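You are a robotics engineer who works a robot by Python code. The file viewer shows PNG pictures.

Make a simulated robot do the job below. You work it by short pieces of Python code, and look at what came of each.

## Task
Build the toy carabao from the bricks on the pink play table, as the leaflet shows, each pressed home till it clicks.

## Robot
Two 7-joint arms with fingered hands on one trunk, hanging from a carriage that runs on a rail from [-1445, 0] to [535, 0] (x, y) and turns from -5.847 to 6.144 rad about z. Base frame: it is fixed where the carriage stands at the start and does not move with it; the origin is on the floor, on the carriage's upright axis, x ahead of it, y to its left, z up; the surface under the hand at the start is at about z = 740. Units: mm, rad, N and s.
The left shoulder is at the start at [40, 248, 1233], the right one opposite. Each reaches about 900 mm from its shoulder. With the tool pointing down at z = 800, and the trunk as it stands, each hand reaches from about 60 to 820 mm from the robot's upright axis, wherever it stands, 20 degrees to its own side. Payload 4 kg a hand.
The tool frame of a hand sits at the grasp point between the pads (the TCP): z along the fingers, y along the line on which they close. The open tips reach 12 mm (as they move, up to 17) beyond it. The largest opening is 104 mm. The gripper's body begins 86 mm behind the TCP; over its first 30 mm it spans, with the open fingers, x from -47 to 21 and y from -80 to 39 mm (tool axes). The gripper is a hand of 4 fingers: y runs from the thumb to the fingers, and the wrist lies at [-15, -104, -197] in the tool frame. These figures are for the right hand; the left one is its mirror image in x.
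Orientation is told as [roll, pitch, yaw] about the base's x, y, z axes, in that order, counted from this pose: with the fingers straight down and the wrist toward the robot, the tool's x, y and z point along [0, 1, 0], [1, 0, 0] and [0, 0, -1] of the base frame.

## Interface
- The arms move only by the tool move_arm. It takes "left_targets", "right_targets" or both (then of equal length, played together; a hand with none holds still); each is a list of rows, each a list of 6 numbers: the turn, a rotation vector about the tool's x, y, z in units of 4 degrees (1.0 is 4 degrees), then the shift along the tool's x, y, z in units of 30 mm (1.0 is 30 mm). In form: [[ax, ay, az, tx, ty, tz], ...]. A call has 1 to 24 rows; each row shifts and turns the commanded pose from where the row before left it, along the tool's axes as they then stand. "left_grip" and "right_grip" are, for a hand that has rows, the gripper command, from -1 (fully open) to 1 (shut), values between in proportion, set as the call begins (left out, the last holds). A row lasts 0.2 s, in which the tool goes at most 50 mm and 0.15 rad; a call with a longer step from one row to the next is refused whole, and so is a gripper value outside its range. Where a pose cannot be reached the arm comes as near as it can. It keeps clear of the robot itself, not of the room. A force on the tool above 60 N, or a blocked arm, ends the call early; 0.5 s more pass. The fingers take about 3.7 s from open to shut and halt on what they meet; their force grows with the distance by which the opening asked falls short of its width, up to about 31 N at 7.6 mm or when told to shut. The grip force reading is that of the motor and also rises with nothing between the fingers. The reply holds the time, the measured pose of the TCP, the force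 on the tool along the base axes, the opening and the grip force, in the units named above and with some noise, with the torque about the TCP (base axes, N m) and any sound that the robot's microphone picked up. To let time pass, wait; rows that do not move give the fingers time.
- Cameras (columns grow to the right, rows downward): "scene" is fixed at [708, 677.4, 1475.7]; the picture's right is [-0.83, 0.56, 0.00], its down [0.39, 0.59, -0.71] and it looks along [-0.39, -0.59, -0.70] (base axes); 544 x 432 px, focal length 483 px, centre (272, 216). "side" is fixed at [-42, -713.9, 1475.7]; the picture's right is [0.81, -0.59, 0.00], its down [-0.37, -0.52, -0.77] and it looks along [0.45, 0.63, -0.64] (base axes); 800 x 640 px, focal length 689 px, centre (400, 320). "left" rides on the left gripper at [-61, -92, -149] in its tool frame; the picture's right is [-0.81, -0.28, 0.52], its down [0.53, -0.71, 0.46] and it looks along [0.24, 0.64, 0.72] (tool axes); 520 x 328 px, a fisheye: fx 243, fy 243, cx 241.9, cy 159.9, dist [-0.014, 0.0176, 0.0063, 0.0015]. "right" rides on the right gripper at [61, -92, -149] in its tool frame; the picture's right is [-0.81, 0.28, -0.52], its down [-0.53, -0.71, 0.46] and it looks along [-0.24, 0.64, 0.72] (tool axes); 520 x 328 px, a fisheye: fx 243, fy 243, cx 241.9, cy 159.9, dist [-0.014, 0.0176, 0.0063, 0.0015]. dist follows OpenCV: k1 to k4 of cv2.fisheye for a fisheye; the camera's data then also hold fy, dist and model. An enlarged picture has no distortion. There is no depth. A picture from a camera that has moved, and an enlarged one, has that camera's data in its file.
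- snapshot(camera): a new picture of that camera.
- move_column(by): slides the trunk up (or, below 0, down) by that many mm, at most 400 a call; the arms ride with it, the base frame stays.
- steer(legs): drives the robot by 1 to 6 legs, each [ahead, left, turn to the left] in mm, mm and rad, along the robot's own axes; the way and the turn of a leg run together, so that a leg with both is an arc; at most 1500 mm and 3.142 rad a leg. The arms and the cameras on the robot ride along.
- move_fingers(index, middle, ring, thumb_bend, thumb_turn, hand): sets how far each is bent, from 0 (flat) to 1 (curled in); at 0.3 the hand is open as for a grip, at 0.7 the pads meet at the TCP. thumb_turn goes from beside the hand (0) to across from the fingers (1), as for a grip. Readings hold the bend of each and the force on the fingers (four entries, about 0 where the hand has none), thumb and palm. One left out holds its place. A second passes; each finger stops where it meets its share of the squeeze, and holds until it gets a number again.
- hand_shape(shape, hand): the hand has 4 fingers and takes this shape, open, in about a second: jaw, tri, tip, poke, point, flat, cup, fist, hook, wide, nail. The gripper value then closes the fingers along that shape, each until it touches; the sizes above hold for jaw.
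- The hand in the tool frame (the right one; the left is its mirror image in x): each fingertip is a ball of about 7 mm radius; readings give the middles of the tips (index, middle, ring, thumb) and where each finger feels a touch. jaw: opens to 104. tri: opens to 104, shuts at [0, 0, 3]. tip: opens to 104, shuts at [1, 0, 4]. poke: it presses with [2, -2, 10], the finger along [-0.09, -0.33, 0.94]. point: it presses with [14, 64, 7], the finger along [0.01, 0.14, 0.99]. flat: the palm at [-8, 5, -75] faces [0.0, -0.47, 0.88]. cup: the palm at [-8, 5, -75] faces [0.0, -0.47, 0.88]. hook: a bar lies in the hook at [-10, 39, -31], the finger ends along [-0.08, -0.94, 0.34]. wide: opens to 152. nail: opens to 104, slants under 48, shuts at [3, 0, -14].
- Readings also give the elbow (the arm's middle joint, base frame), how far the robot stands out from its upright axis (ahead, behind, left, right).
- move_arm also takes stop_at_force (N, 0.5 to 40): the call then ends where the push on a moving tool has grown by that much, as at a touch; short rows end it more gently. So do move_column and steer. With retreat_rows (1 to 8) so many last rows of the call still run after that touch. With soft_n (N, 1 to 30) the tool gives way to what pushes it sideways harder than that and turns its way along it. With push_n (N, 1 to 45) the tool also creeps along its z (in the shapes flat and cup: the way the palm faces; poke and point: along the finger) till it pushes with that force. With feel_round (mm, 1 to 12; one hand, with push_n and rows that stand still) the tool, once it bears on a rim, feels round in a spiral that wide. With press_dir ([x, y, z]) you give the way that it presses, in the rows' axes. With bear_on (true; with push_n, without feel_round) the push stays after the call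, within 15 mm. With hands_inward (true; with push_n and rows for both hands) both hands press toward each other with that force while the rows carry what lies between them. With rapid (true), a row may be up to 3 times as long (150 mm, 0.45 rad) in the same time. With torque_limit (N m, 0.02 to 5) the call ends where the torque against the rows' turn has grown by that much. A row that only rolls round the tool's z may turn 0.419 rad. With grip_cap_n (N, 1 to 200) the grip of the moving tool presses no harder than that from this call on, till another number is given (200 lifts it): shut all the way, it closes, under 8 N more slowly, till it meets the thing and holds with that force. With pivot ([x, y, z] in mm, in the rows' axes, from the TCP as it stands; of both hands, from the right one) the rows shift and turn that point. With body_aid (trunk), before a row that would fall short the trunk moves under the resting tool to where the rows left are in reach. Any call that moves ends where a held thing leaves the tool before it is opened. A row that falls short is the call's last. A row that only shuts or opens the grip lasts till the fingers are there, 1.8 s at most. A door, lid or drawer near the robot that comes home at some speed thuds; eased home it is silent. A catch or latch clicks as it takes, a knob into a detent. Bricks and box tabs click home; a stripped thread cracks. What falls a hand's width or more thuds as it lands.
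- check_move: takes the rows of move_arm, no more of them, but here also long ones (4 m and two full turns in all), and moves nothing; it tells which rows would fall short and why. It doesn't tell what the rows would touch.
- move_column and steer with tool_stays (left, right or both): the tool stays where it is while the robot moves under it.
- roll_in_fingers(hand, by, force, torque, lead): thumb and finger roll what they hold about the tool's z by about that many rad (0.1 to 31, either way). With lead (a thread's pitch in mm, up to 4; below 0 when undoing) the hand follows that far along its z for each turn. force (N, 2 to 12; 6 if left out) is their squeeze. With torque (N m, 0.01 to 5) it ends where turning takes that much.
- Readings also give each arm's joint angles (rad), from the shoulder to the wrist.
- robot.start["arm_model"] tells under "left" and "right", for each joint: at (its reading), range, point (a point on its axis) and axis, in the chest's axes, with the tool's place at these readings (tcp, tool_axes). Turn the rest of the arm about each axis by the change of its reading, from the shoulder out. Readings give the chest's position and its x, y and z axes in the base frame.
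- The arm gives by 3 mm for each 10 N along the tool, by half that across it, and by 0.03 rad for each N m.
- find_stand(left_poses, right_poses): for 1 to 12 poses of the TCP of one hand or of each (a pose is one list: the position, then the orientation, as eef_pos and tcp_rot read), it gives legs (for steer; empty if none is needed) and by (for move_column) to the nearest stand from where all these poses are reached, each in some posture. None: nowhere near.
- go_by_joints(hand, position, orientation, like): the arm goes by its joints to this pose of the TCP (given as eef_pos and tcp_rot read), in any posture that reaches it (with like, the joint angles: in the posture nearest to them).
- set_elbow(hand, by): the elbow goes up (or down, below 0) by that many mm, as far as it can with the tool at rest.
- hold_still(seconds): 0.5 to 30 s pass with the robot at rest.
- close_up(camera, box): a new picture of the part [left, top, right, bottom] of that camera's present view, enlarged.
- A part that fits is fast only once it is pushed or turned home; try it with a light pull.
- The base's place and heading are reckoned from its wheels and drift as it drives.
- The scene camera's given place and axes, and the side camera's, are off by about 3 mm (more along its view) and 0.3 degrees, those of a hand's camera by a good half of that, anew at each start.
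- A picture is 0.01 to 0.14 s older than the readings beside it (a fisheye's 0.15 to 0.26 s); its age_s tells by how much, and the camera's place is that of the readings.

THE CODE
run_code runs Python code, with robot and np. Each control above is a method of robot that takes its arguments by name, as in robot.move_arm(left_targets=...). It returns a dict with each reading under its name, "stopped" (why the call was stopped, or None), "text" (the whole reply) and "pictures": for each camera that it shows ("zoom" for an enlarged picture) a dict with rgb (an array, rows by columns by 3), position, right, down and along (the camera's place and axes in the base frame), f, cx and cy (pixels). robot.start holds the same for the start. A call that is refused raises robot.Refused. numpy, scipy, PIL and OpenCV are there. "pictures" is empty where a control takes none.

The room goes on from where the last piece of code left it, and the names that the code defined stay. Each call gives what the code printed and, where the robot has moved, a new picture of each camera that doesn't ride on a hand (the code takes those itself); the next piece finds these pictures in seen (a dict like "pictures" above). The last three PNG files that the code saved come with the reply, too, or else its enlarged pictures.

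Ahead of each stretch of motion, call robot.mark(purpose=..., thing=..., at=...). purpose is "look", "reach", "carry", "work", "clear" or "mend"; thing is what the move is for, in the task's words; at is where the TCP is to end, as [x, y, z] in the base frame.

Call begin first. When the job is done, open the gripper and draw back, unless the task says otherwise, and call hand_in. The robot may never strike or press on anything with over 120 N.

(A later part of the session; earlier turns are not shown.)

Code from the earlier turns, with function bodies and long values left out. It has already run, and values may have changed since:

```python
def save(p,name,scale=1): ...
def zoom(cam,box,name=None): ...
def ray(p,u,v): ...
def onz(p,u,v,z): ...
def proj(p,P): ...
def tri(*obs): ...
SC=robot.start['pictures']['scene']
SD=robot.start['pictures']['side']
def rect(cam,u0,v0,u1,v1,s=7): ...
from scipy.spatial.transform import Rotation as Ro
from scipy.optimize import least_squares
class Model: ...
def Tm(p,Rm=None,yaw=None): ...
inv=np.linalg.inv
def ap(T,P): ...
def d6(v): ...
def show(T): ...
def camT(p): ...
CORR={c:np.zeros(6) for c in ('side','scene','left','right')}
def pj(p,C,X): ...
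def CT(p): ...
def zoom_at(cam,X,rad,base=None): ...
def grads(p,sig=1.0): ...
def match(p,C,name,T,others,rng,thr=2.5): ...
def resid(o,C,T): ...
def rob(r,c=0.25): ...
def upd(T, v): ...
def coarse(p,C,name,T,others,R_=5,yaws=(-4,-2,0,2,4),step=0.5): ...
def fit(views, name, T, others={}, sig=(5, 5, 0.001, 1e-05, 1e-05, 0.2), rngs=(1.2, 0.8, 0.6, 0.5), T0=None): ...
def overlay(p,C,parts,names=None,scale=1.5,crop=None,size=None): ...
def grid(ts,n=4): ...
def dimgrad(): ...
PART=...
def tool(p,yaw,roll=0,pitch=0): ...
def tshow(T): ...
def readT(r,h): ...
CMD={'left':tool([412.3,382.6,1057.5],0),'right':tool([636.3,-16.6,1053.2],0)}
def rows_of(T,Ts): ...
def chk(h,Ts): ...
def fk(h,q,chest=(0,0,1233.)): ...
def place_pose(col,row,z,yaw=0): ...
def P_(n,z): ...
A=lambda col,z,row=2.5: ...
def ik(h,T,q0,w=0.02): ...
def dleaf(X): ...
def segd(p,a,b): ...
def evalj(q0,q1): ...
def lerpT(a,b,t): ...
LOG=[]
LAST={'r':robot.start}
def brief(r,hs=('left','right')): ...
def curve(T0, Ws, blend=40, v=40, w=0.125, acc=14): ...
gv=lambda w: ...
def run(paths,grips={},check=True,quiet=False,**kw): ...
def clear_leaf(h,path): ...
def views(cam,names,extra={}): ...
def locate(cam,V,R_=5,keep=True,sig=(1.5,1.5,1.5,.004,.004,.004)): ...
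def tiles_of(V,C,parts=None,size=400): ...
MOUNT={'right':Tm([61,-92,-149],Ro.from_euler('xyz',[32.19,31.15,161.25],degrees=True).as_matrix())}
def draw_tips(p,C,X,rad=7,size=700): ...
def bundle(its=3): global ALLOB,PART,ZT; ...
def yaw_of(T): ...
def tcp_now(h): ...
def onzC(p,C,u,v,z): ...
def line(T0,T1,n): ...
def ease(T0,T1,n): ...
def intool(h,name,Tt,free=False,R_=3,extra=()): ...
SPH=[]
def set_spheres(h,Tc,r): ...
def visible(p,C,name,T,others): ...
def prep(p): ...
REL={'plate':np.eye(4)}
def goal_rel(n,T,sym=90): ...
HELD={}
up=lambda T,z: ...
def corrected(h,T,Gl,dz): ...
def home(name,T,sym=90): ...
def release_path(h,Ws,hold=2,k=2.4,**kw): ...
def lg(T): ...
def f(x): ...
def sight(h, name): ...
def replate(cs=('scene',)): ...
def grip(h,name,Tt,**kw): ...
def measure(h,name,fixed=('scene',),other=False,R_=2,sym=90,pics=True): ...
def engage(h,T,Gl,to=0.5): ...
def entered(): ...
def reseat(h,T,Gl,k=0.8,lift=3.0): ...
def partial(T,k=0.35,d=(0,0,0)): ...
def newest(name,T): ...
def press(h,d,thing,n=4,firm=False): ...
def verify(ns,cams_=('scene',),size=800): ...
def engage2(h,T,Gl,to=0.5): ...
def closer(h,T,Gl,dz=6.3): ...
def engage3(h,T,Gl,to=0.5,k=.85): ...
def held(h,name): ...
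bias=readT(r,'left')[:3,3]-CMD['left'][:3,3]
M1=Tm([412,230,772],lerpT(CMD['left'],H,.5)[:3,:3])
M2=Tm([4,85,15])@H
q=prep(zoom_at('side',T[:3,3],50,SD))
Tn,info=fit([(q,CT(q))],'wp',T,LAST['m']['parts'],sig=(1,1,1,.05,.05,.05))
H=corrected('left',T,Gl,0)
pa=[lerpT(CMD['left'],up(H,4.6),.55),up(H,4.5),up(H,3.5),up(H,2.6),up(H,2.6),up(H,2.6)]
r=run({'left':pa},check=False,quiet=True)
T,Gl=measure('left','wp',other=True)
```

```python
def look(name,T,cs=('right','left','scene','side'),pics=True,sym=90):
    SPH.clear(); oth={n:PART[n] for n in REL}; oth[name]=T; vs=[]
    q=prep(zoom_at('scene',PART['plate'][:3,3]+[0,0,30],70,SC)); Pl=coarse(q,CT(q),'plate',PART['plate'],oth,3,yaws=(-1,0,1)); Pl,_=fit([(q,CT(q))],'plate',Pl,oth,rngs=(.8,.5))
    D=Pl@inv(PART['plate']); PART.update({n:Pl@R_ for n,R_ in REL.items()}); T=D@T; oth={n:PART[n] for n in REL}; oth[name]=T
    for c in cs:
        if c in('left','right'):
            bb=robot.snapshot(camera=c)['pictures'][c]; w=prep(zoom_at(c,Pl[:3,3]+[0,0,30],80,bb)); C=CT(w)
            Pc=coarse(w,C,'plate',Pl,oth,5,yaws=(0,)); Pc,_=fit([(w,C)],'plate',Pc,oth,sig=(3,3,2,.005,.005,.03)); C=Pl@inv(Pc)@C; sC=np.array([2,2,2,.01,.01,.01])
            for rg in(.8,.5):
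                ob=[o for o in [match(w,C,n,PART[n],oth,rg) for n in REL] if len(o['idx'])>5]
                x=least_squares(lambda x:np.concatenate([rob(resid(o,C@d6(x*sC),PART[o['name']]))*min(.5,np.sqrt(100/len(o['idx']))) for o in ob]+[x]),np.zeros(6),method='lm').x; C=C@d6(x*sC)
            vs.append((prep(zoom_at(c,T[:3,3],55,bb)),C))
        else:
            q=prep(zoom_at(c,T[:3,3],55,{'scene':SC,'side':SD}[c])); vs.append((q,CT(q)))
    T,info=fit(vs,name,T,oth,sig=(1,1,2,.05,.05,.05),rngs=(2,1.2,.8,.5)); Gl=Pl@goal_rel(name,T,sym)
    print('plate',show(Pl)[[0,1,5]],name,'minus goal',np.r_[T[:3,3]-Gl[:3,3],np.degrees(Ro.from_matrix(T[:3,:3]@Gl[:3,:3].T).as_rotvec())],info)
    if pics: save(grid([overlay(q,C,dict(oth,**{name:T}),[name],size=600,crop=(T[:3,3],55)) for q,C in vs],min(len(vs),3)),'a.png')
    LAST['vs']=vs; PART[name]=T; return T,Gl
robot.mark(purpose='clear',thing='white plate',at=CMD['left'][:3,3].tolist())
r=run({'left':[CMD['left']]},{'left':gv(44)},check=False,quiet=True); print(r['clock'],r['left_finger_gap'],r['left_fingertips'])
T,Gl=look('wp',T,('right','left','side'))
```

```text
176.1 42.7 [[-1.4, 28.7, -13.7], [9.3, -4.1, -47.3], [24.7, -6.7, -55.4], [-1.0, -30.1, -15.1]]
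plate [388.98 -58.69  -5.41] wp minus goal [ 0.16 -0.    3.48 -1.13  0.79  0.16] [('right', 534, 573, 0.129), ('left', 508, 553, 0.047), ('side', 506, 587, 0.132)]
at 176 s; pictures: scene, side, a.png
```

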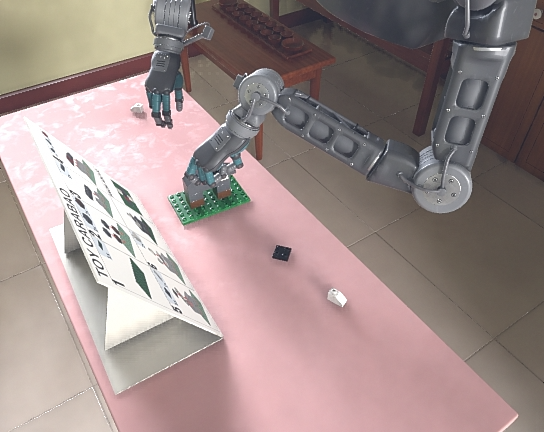

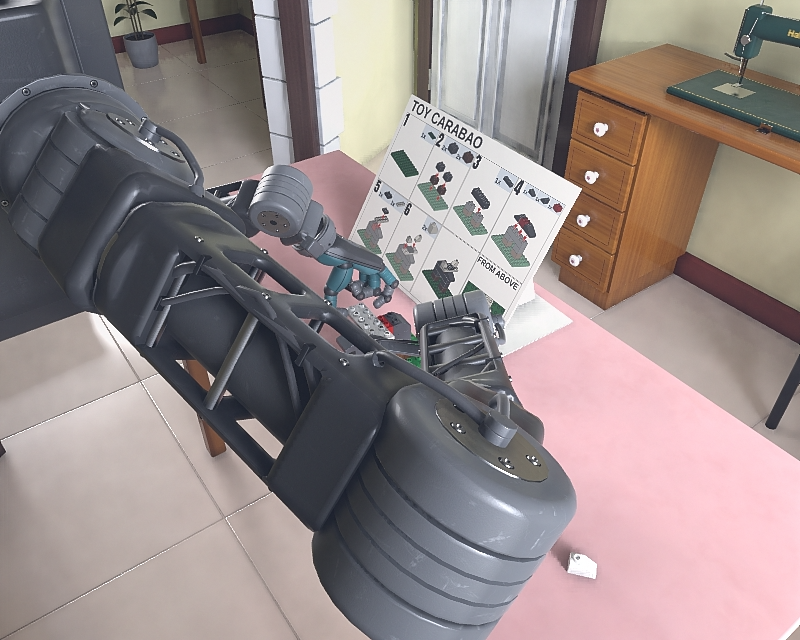

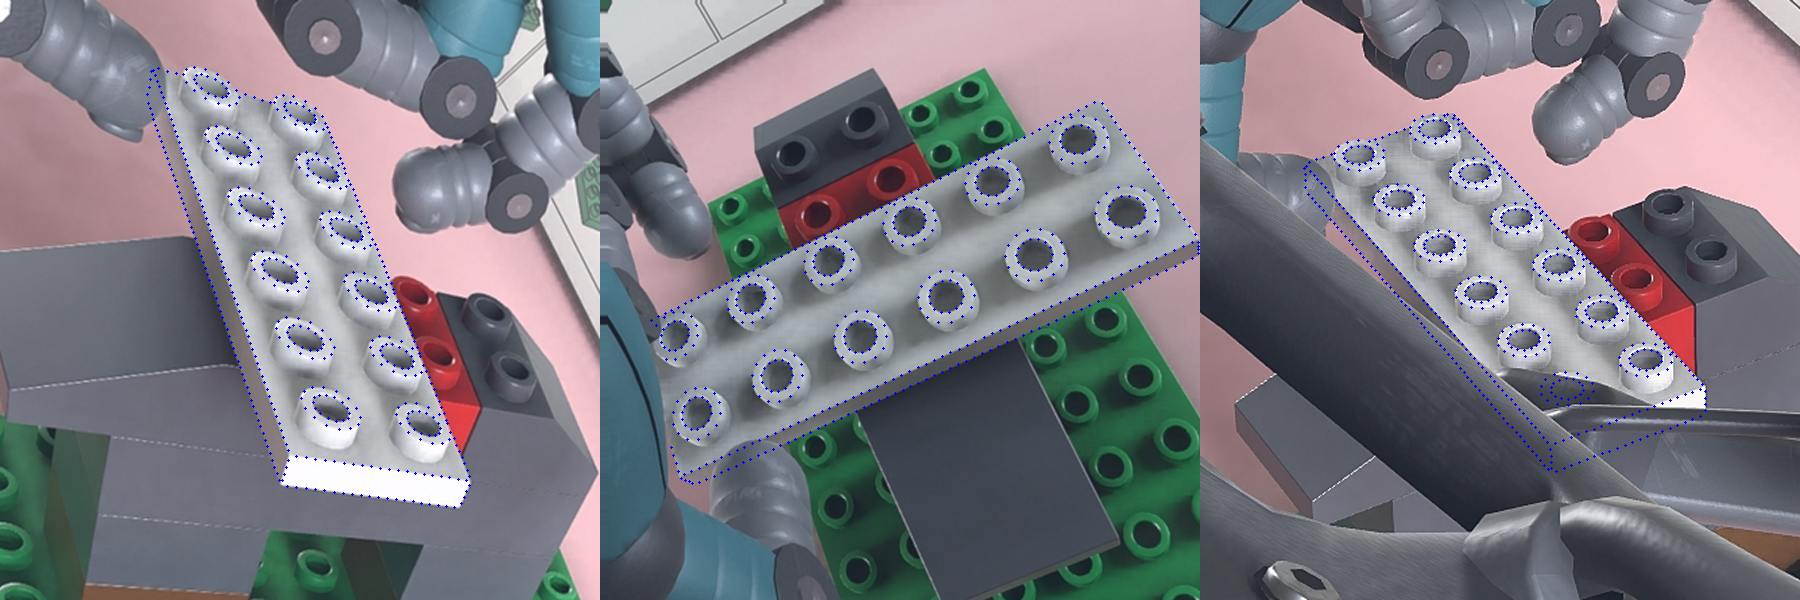

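```python
U=CMD['left']; yp=yaw_of(PART['plate'])
Pp=Tm([.6,2.4,1.6])@tool(A(3.5,830.0),yp)@Tm([2.5,0.5,0])
robot.mark(purpose='work',thing='white plate',at=up(Pp,-3.4)[:3,3].tolist())
r=run({'left':[Tm([-2.5,0,2.5])@U,Tm([-4,0,11])@U,Tm([-4,-1,21])@U]},quiet=True)
pa=curve(CMD['left'],[up(Pp,12),up(Pp,6)],blend=8,v=9,w=.045,acc=6)+[up(Pp,6)]*2; print(len(pa))
r=run({'left':pa},{'left':1.0},quiet=True,grip_cap_n=14); print(r['left_finger_gap'],r['left_fingertips'],r['left_finger forces'])
T,Gl=look('wp',T,('right','left','side'))
Tv=LAST['vs'][1][1]@inv(MOUNT['left']@d6(CORR['left'])); print('tips in goal frame',ap(inv(Gl)@Tv,r['left_fingertips']))
```

```text
8
12.4 [[-4.8, 4.1, -14.6], [9.0, -4.9, -47.9], [24.5, -6.7, -56.0], [-1.9, -23.0, -16.0]] [0.0, 0.0, 0.0, 0.0, 0.0, 0.0]
plate [388.98 -58.68  -5.41] wp minus goal [ 0.13  0.01  3.54 -1.08  0.66  0.14] [('right', 457, 573, 0.13), ('left', 339, 409, 0.086), ('side', 406, 564, 0.135)]
tips in goal frame [[-1.11 -4.99 27.73]
 [12.77  4.13 60.96]
 [28.29  5.96 69.02]
 [ 1.78 22.12 29.03]]
at 180 s; pictures: scene, side, a.png
```

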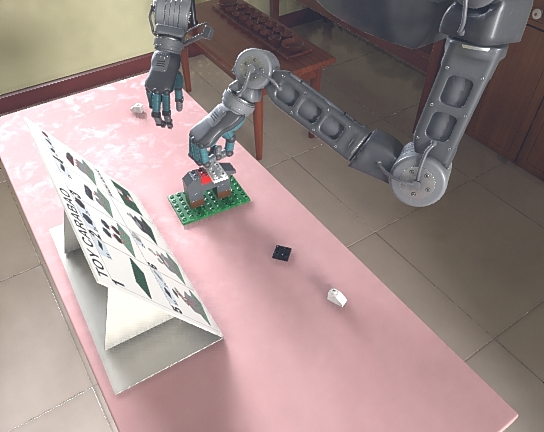

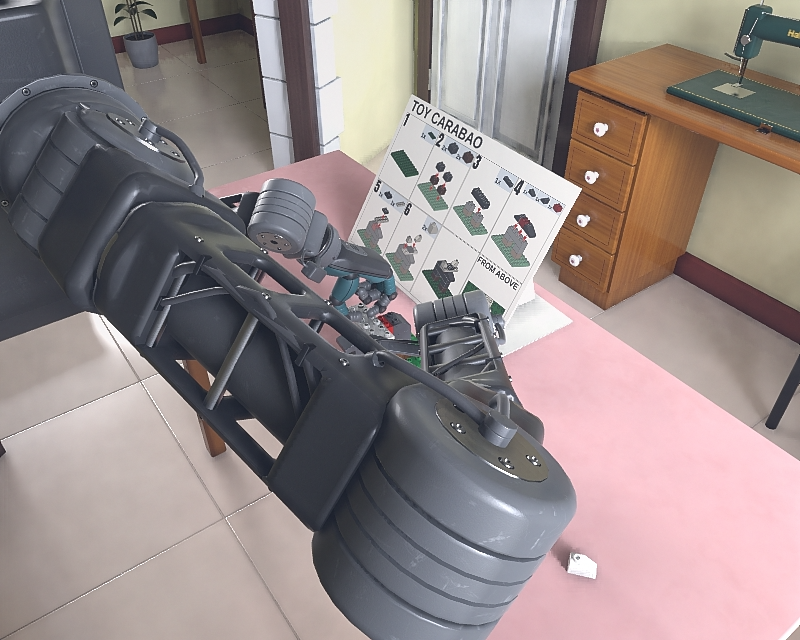

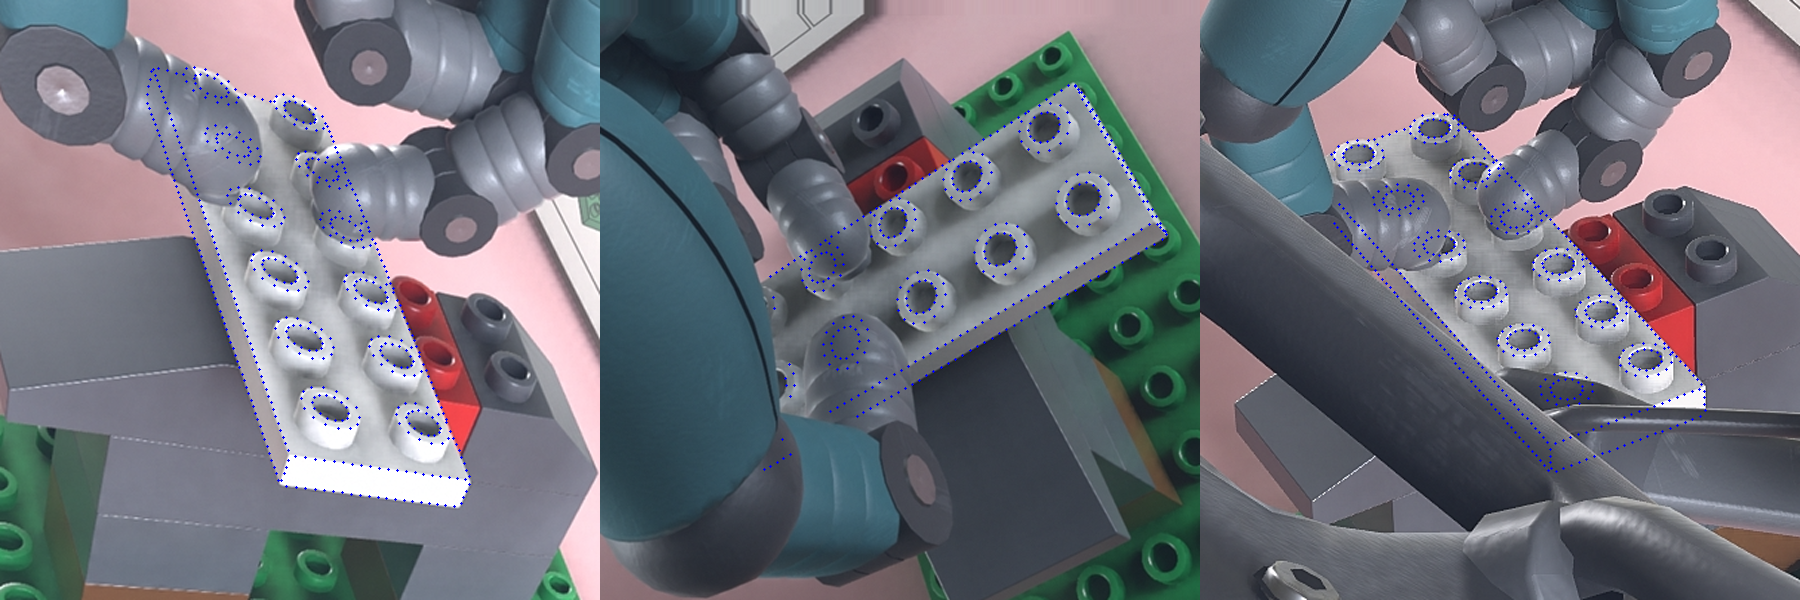

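```python
print(r['left_bend'],r['left_finger_force'])
r=run({'left':[CMD['left']]},{'left':1.0},quiet=True,check=False); print(r['clock'],r['left_finger_gap'],r['left_fingertips'],r['left_finger forces'],r['left_bend'],r['left_finger_force'])
T,Gl=look('wp',T,('right','left','side'))
Tv=LAST['vs'][1][1]@inv(MOUNT['left']@d6(CORR['left'])); print('tips in goal frame',ap(inv(Gl)@Tv,r['left_fingertips']))
```

```text
[0.76, 0.93, 0.96, 0.5, 1.0] 0.0
180.3 0.0 [[-4.5, 5.4, -13.0], [9.2, -4.1, -46.9], [24.7, -7.4, -54.3], [-1.2, -7.7, -14.3]] [0.1, 0.0, 0.0, 0.1, 0.0, 0.0] [0.76, 0.93, 0.95, 0.51, 1.0] 3.1
plate [388.98 -58.69  -5.41] wp minus goal [ 0.14 -0.04  3.56 -1.11  0.56  0.14] [('right', 432, 573, 0.127), ('left', 330, 398, 0.081), ('side', 366, 537, 0.133)]
tips in goal frame [[-0.76 -6.32 26.13]
 [13.    3.3  59.97]
 [28.52  6.64 67.32]
 [ 2.53  6.79 27.38]]
at 180 s; pictures: scene, side, a.png
```

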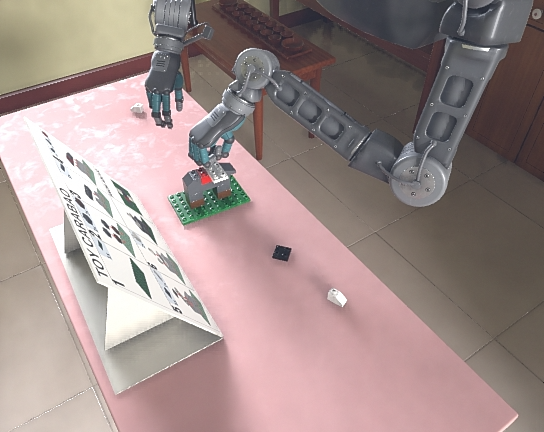

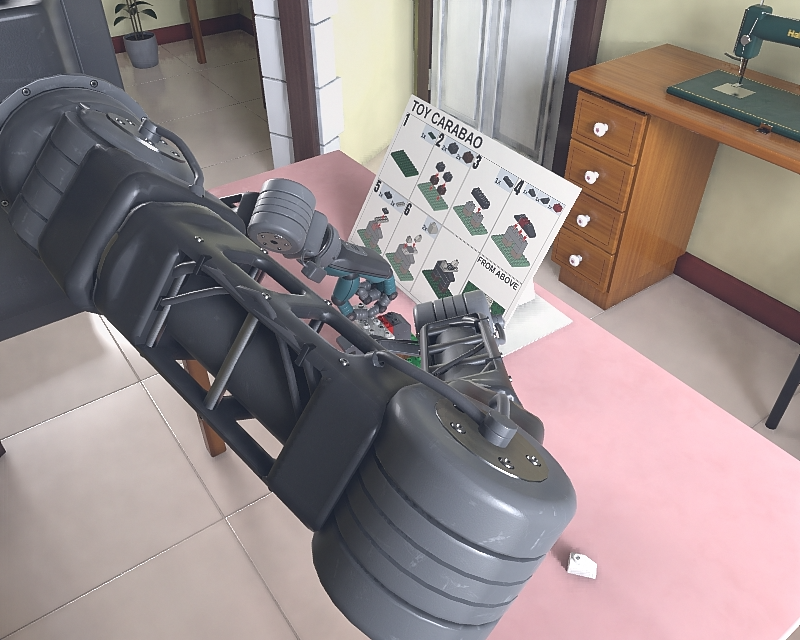

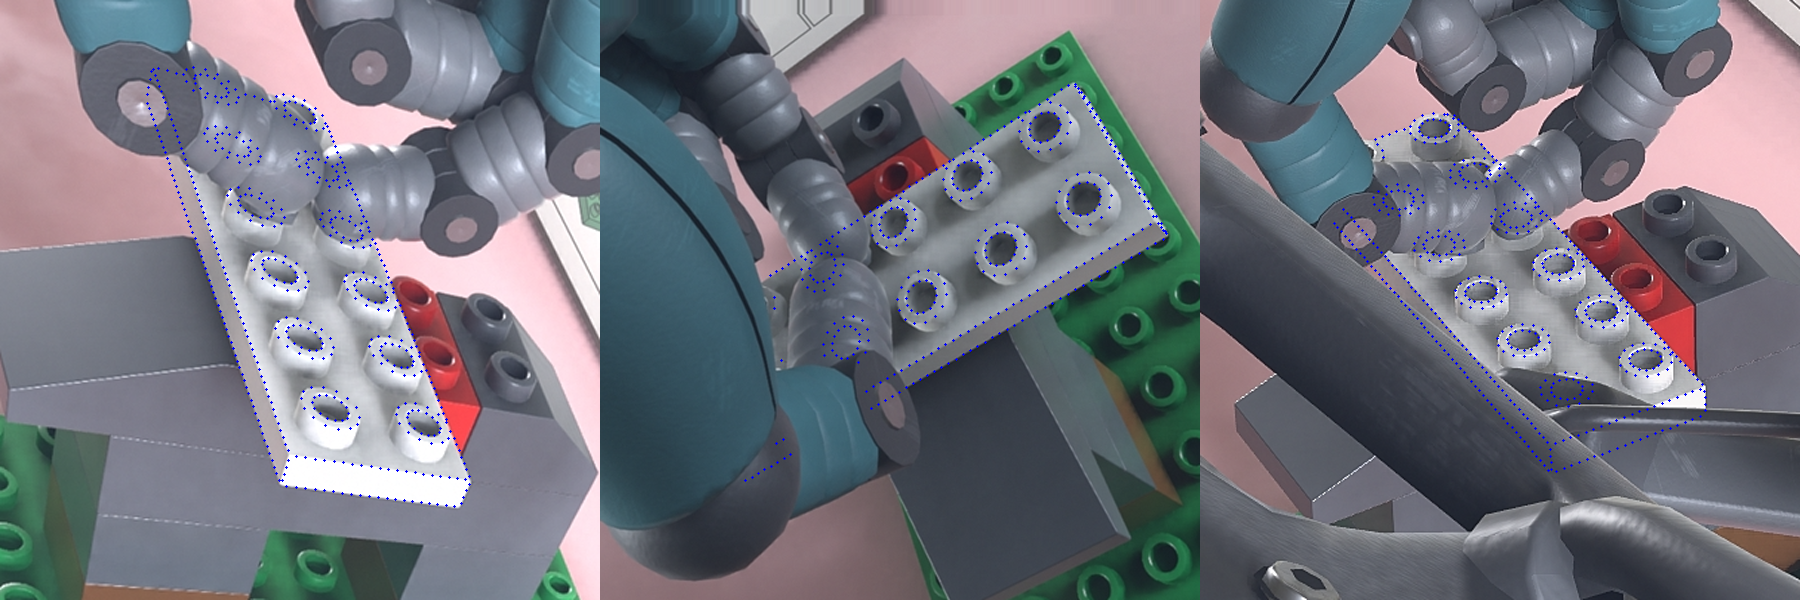

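```python
H=Tm([0,-.8,0])@CMD['left']
r=run({'left':[up(H,-z) for z in (3,5.5,7.5,9.5,11.5,13.5,15.5,15.5,15.5)]},quiet=True,check=False); print(r['left_mean force'],r['left_fingertips'],r['left_finger forces'],'HEARD',r.get('heard'))
T,Gl=look('wp',up(T,-2.5),('right','left','side'))
```

```text
[-0.19, -2.21, 9.6] [[-4.7, 3.7, -16.0], [7.8, -3.5, -57.8], [24.6, -4.3, -65.0], [-1.5, -6.7, -15.4]] [21.5, 0.1, 0.1, 0.1, 0.1, 0.1] HEARD None
plate [388.98 -58.66  -5.41] wp minus goal [ 0.05 -0.51  1.46  0.43  2.53 -1.98] [('right', 328, 553, 0.145), ('left', 274, 364, 0.142), ('side', 300, 525, 0.172)]
at 182 s; pictures: scene, side, a.png
```

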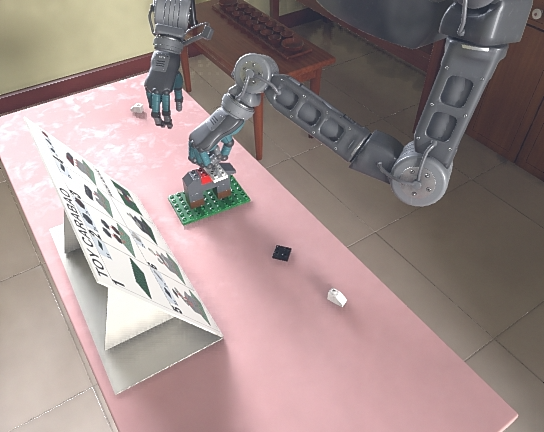

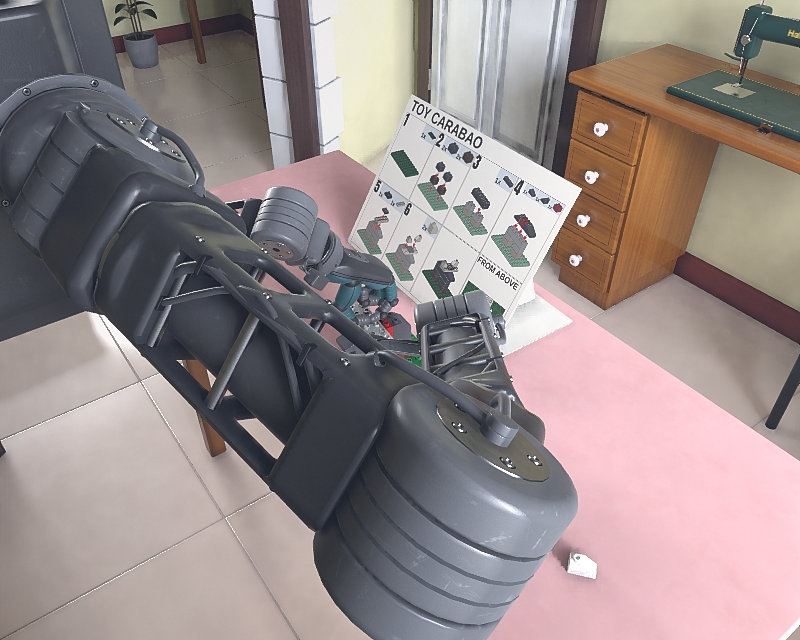

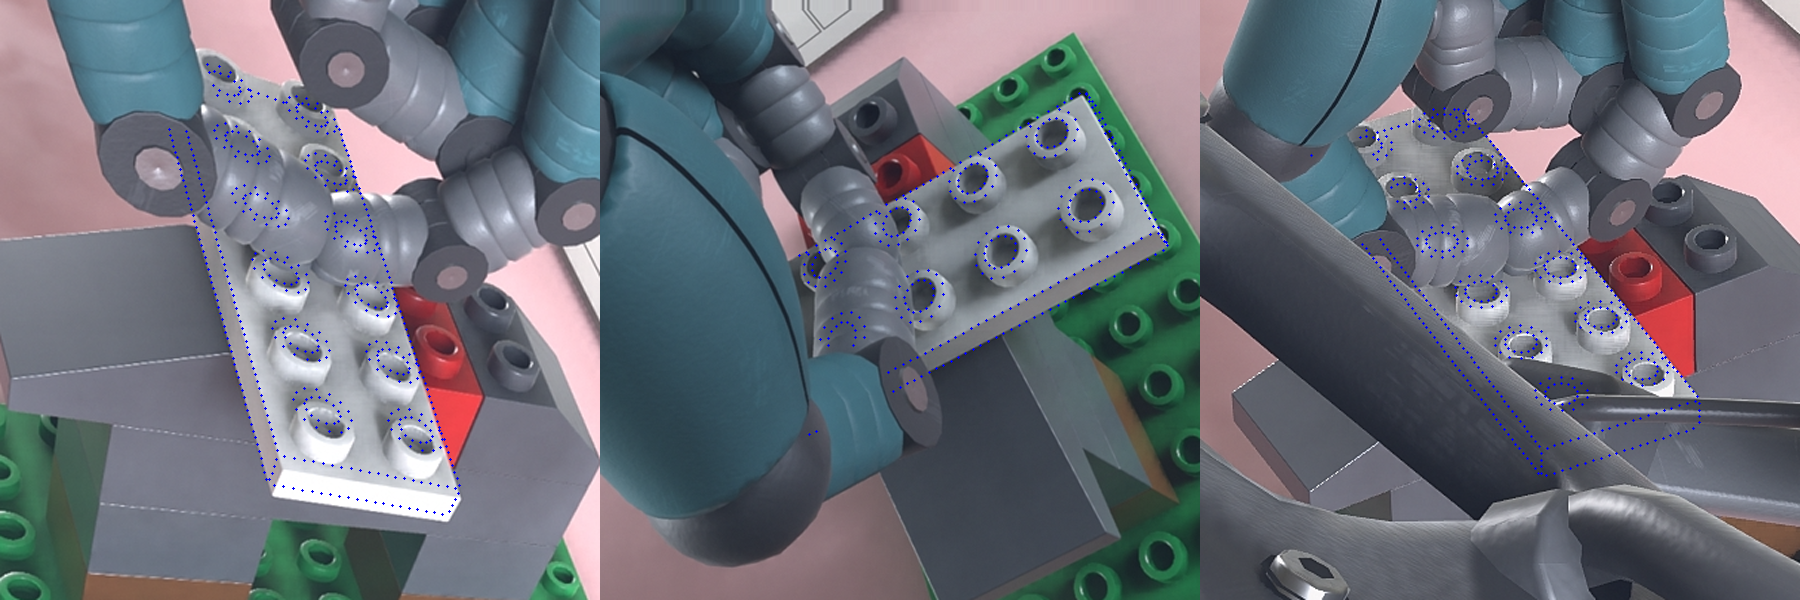

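```python
def multi(name,Gl,vs,rxs=(-6,-3,0,3,6),rys=(-6,-3,0,3,6),zs=(1,2.5)):
    oth={n:PART[n] for n in REL}; res=[]
    for rx in rxs:
        for ry in rys:
            for z in zs:
                T0=upd(Gl,np.r_[0,0,z,np.radians([rx,ry]),0]); sc=0
                for q,C in vs:
                    o=match(q,C,name,T0,{},1.0); sc+=np.exp(-.5*(resid(o,C,T0)/.5)**2).sum()
                res.append((sc,T0))
    res.sort(key=lambda a:-a[0]); out=[]
    for sc,T0 in res[:3]:
        Tn,info=fit(vs,name,T0,oth,sig=(1,1,2,.05,.05,.05),rngs=(1.5,1.2,.8,.6,.5)); out.append((sum(i[1] for i in info),Tn))
        print(np.r_[Tn[:3,3]-Gl[:3,3],np.degrees(Ro.from_matrix(Tn[:3,:3]@Gl[:3,:3].T).as_rotvec())],info)
    Tn=max(out,key=lambda a:a[0])[1]
    save(grid([overlay(q,C,dict(oth,**{name:Tn}),[name],size=600,crop=(Tn[:3,3],55)) for q,C in vs],min(len(vs),3)),'a.png'); return Tn
T=multi('wp',Gl,LAST['vs'])
Tv=LAST['vs'][1][1]@inv(MOUNT['left']@d6(CORR['left'])); print('tips in goal frame',ap(inv(Gl)@Tv,r['left_fingertips']),r['left_touch'],ap(inv(Gl)@Tv,r['left_touch'][0]),r['left_wrist_torque'])
```

```text
[-0.01  0.02  1.72  3.88  2.29 -0.07] [('right', 436, 548, 0.143), ('left', 292, 363, 0.087), ('side', 332, 521, 0.13)]
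[-0.01  0.02  1.71  3.88  2.26 -0.07] [('right', 436, 548, 0.142), ('left', 293, 364, 0.086), ('side', 330, 521, 0.131)]
[-0.01  0.02  1.72  3.88  2.27 -0.07] [('right', 436, 548, 0.144), ('left', 294, 364, 0.086), ('side', 328, 521, 0.13)]
tips in goal frame [[-3.9  -5.82 18.86]
 [ 8.86  1.51 60.56]
 [25.7   2.33 67.65]
 [-0.7   4.58 18.21]] [[-4.8, -0.3, -10.0], None, None, None] [-4.04 -1.84 12.85] [-0.06, -0.03, 0.01]
at 182 s; pictures: a.png
```

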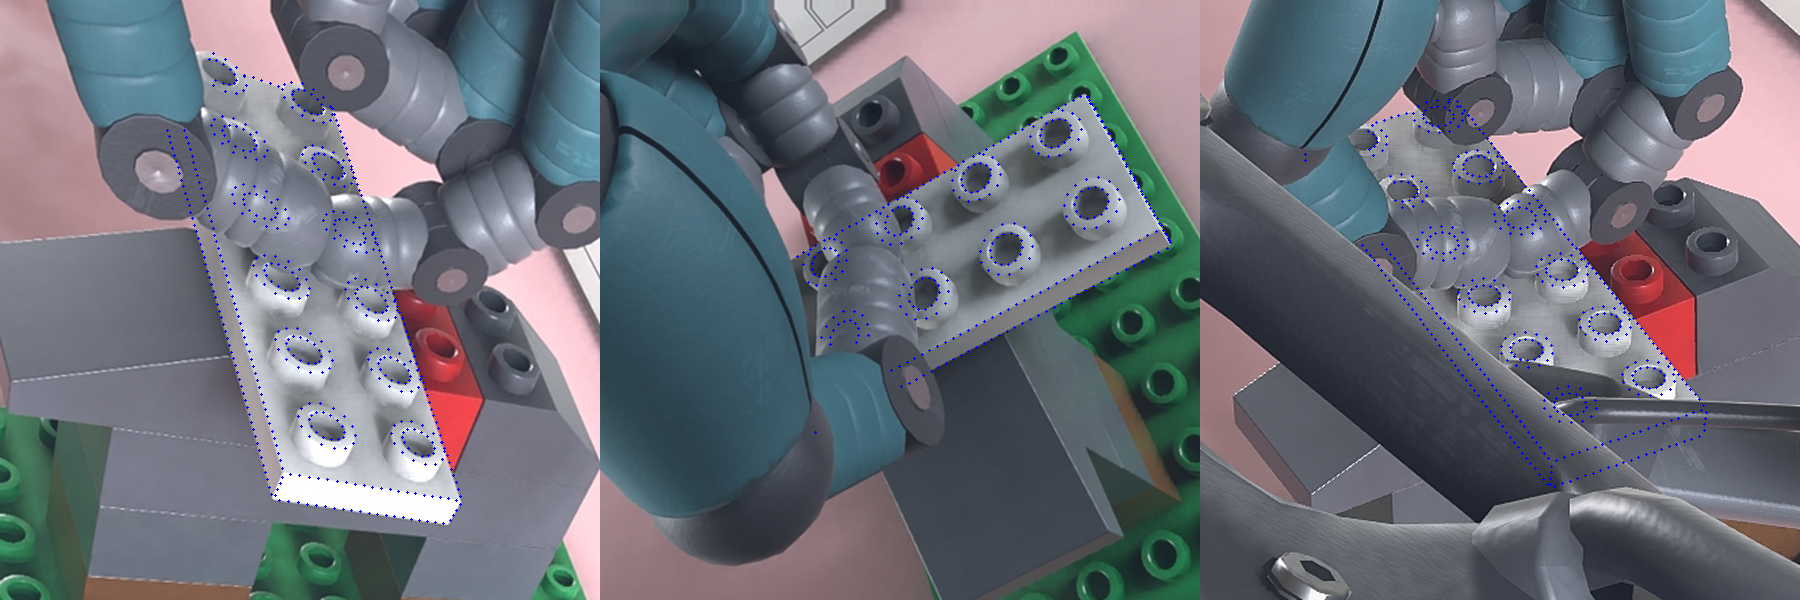

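```python
H=CMD['left']; H2=Tm([-.7,1.2,-4.5])@H
r=run({'left':line(H,H2,3)+[H2]*2},quiet=True,check=False); print(r['left_mean force'],r['left_fingertips'],r['left_finger forces'],'HEARD',r.get('heard'))
T,Gl=look('wp',Gl,('right','left','side'),pics=False); T=multi('wp',Gl,LAST['vs'],(-2,0,2,4),(-2,0,2),(0,1,2))
```

```text
[-1.38, -0.05, 15.47] [[-4.7, 3.1, -14.6], [7.8, -0.9, -57.9], [24.6, -4.3, -65.0], [-1.5, -6.7, -15.4]] [35.8, 0.0, 0.0, 0.0, 0.0, 0.0] HEARD None
plate [388.98 -58.65  -5.41] wp minus goal [0.03 0.01 0.32 0.15 1.22 0.08] [('right', 425, 545, 0.136), ('left', 299, 366, 0.084), ('side', 335, 523, 0.135)]
[0.03 0.01 0.32 0.14 1.23 0.08] [('right', 422, 544, 0.136), ('left', 298, 365, 0.085), ('side', 334, 523, 0.129)]
[0.04 0.01 0.32 0.14 1.21 0.09] [('right', 423, 544, 0.137), ('left', 298, 365, 0.085), ('side', 334, 523, 0.128)]
[0.04 0.01 0.31 0.14 1.21 0.08] [('right', 423, 544, 0.137), ('left', 298, 365, 0.086), ('side', 335, 523, 0.129)]
at 183 s; pictures: scene, side, a.png
```

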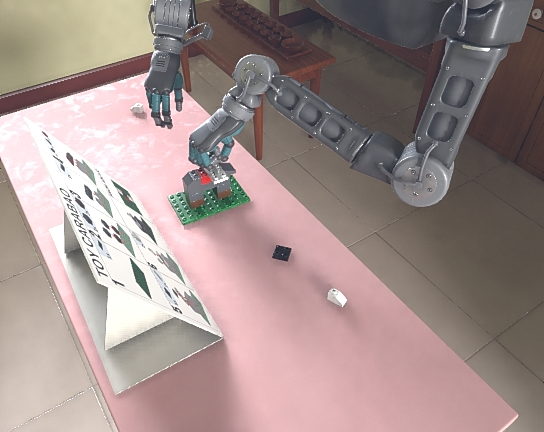

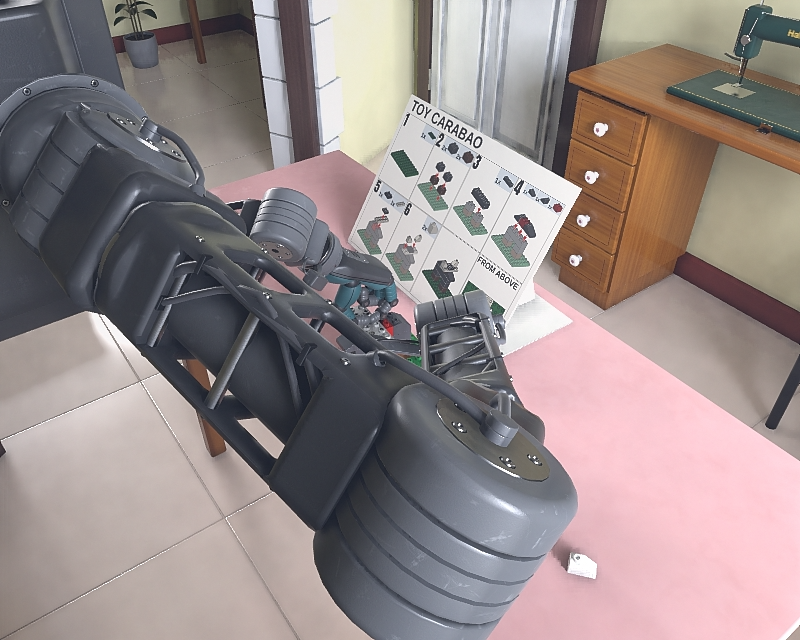

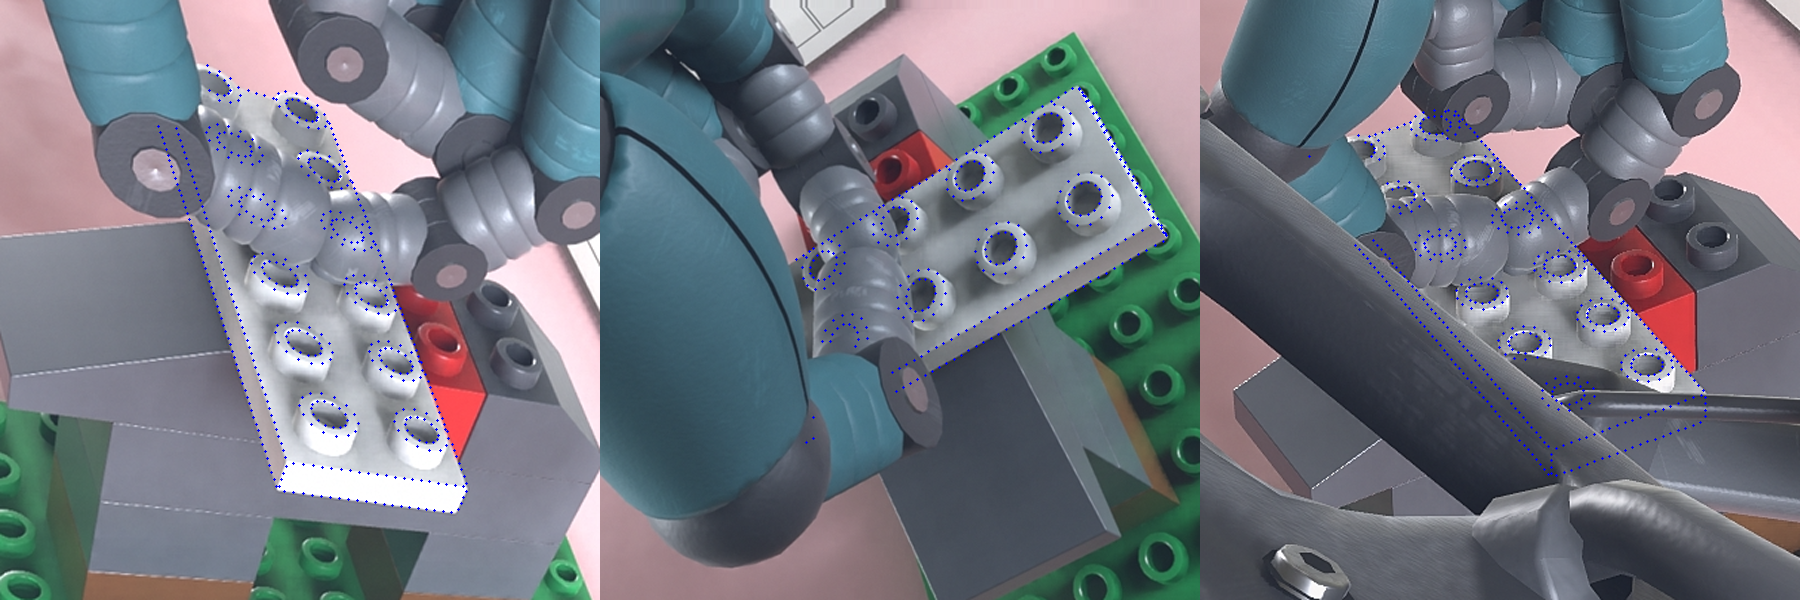

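```python
H=CMD['left']; H2=Tm([-1.0,0,-3)]@H
r=run({'left':line(H,H2,2)+[H2]*2},quiet=True,check=False); print(r['left_mean force'],r['left_fingertips'],r['left_finger forces'],r['left_touch'],'HEARD',r.get('heard'))
T,Gl=look('wp',Gl,('right','left','side'))
```

```text
Traceback (most recent call last):
  File "code75", line 2
    H=CMD['left']; H2=Tm([-1.0,0,-3)]@H
                                   ^
SyntaxError: closing parenthesis ')' does not match opening parenthesis '['
at 183 s; pictures: none, as the robot has not moved
```

```python
H=CMD['left']; H2=Tm([-1.0,0,-3])@H
r=run({'left':line(H,H2,2)+[H2]*2},quiet=True,check=False); print(r['left_mean force'],r['left_fingertips'],r['left_finger forces'],r['left_touch'],'HEARD',r.get('heard'))
T,Gl=look('wp',Gl,('right','left','side'))
```

```text
[-1.85, 1.62, 21.27] [[-4.7, 3.1, -14.6], [7.8, -0.9, -57.9], [24.6, -4.3, -65.0], [-1.5, -6.7, -15.4]] [44.3, 0.1, 0.1, 0.0, 0.1, 0.0] [[-4.7, 0.6, -9.8], None, None, None] HEARD click
plate [389.   -58.65  -5.41] wp minus goal [-0.03 -0.09  0.02  0.02 -0.24  0.02] [('right', 430, 552, 0.197), ('left', 308, 366, 0.088), ('side', 335, 524, 0.179)]
at 184 s; pictures: scene, side, a.png
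```

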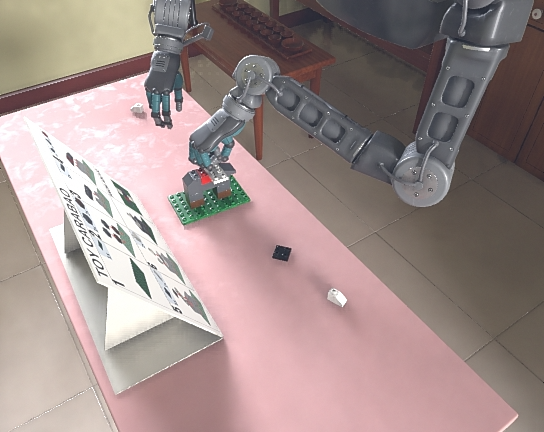

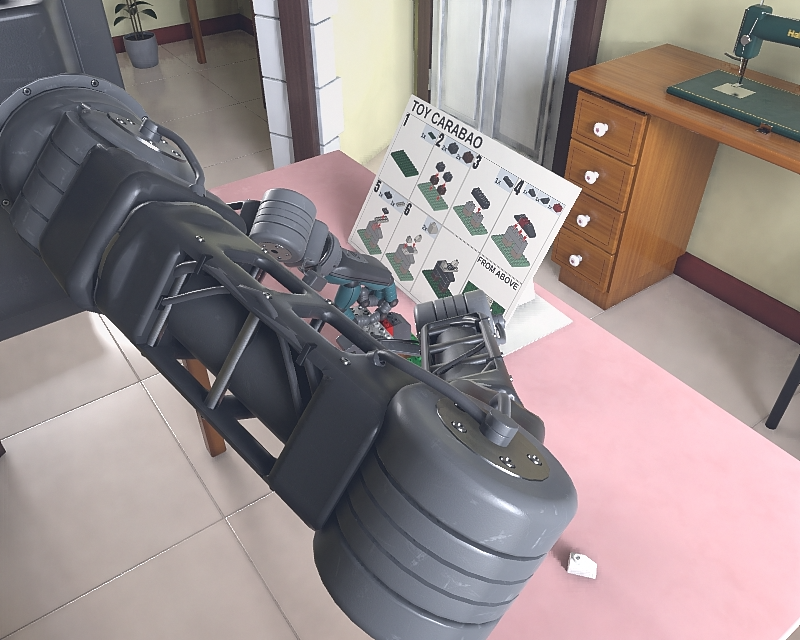

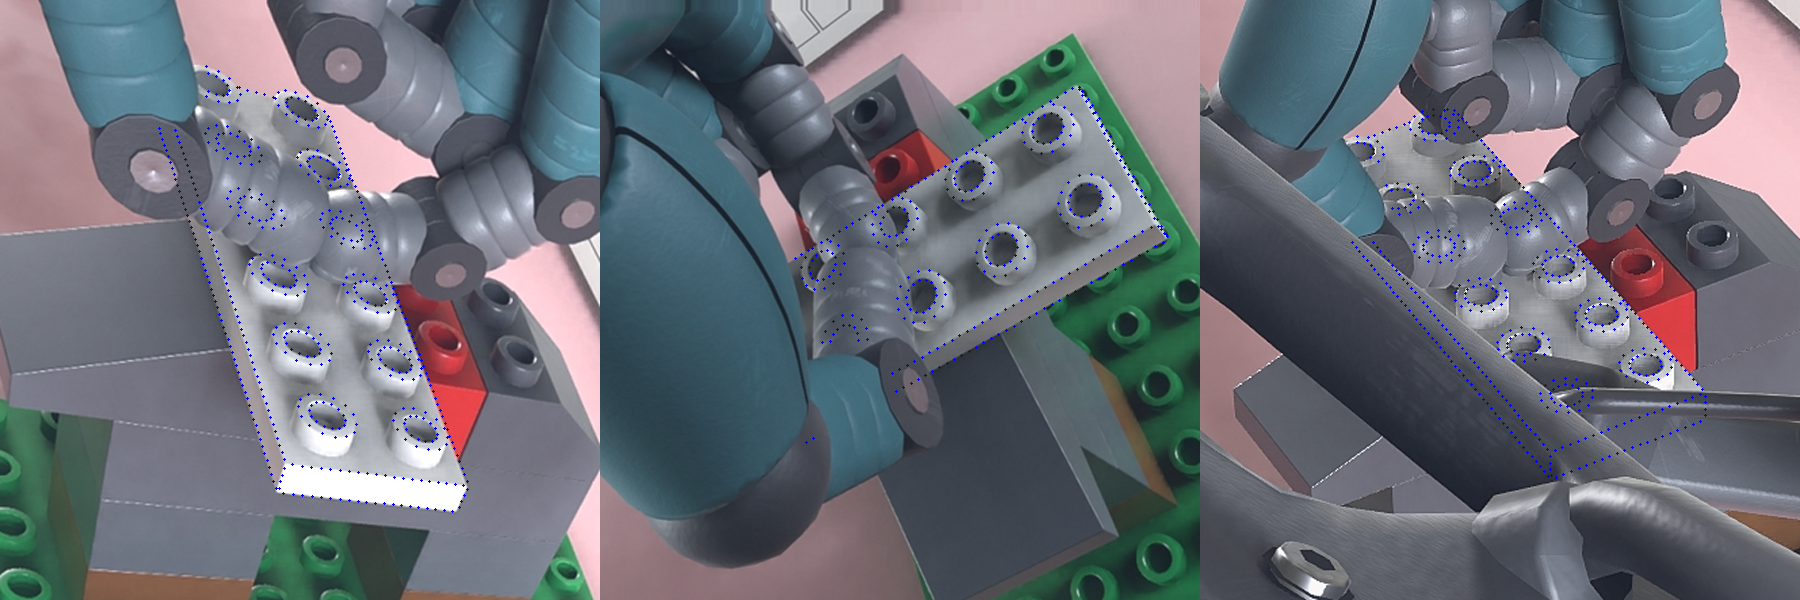

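```python
home('wp',T)
robot.mark(purpose='clear',thing='white plate',at=P_('blk',765).tolist())
H=CMD['left']; H2=Tm([.8,0,13.5])@H
r=run({'left':[lerpT(H,H2,t) for t in(.35,.65,.85,1,1)]},quiet=True,check=False); print(r['left_ft_force'],r['left_fingertips'],r['left_finger forces'],r.get('left_touch'),r['left_eef_pos'],LOG[-2]['left_eef_pos'],'HEARD',r.get('heard'))
T,Gl=look('wp',Gl,('right','left','side'))
```

```text
[-1.1, -0.5, 0.3] [[-4.9, 4.3, -13.6], [8.3, -3.0, -53.8], [25.2, -5.7, -61.1], [-1.8, -7.3, -15.5]] [0.0, 0.1, 0.0, 0.1, 0.0, 0.1] None [374.4, -51.7, 827.0] [376.3, -55.7, 825.5] HEARD None
plate [388.99 -58.66  -5.41] wp minus goal [ 0.01 -0.    0.05 -0.02 -0.24  0.02] [('right', 454, 568, 0.136), ('left', 320, 385, 0.088), ('side', 373, 540, 0.131)]
at 186 s; pictures: scene, side, a.png
```

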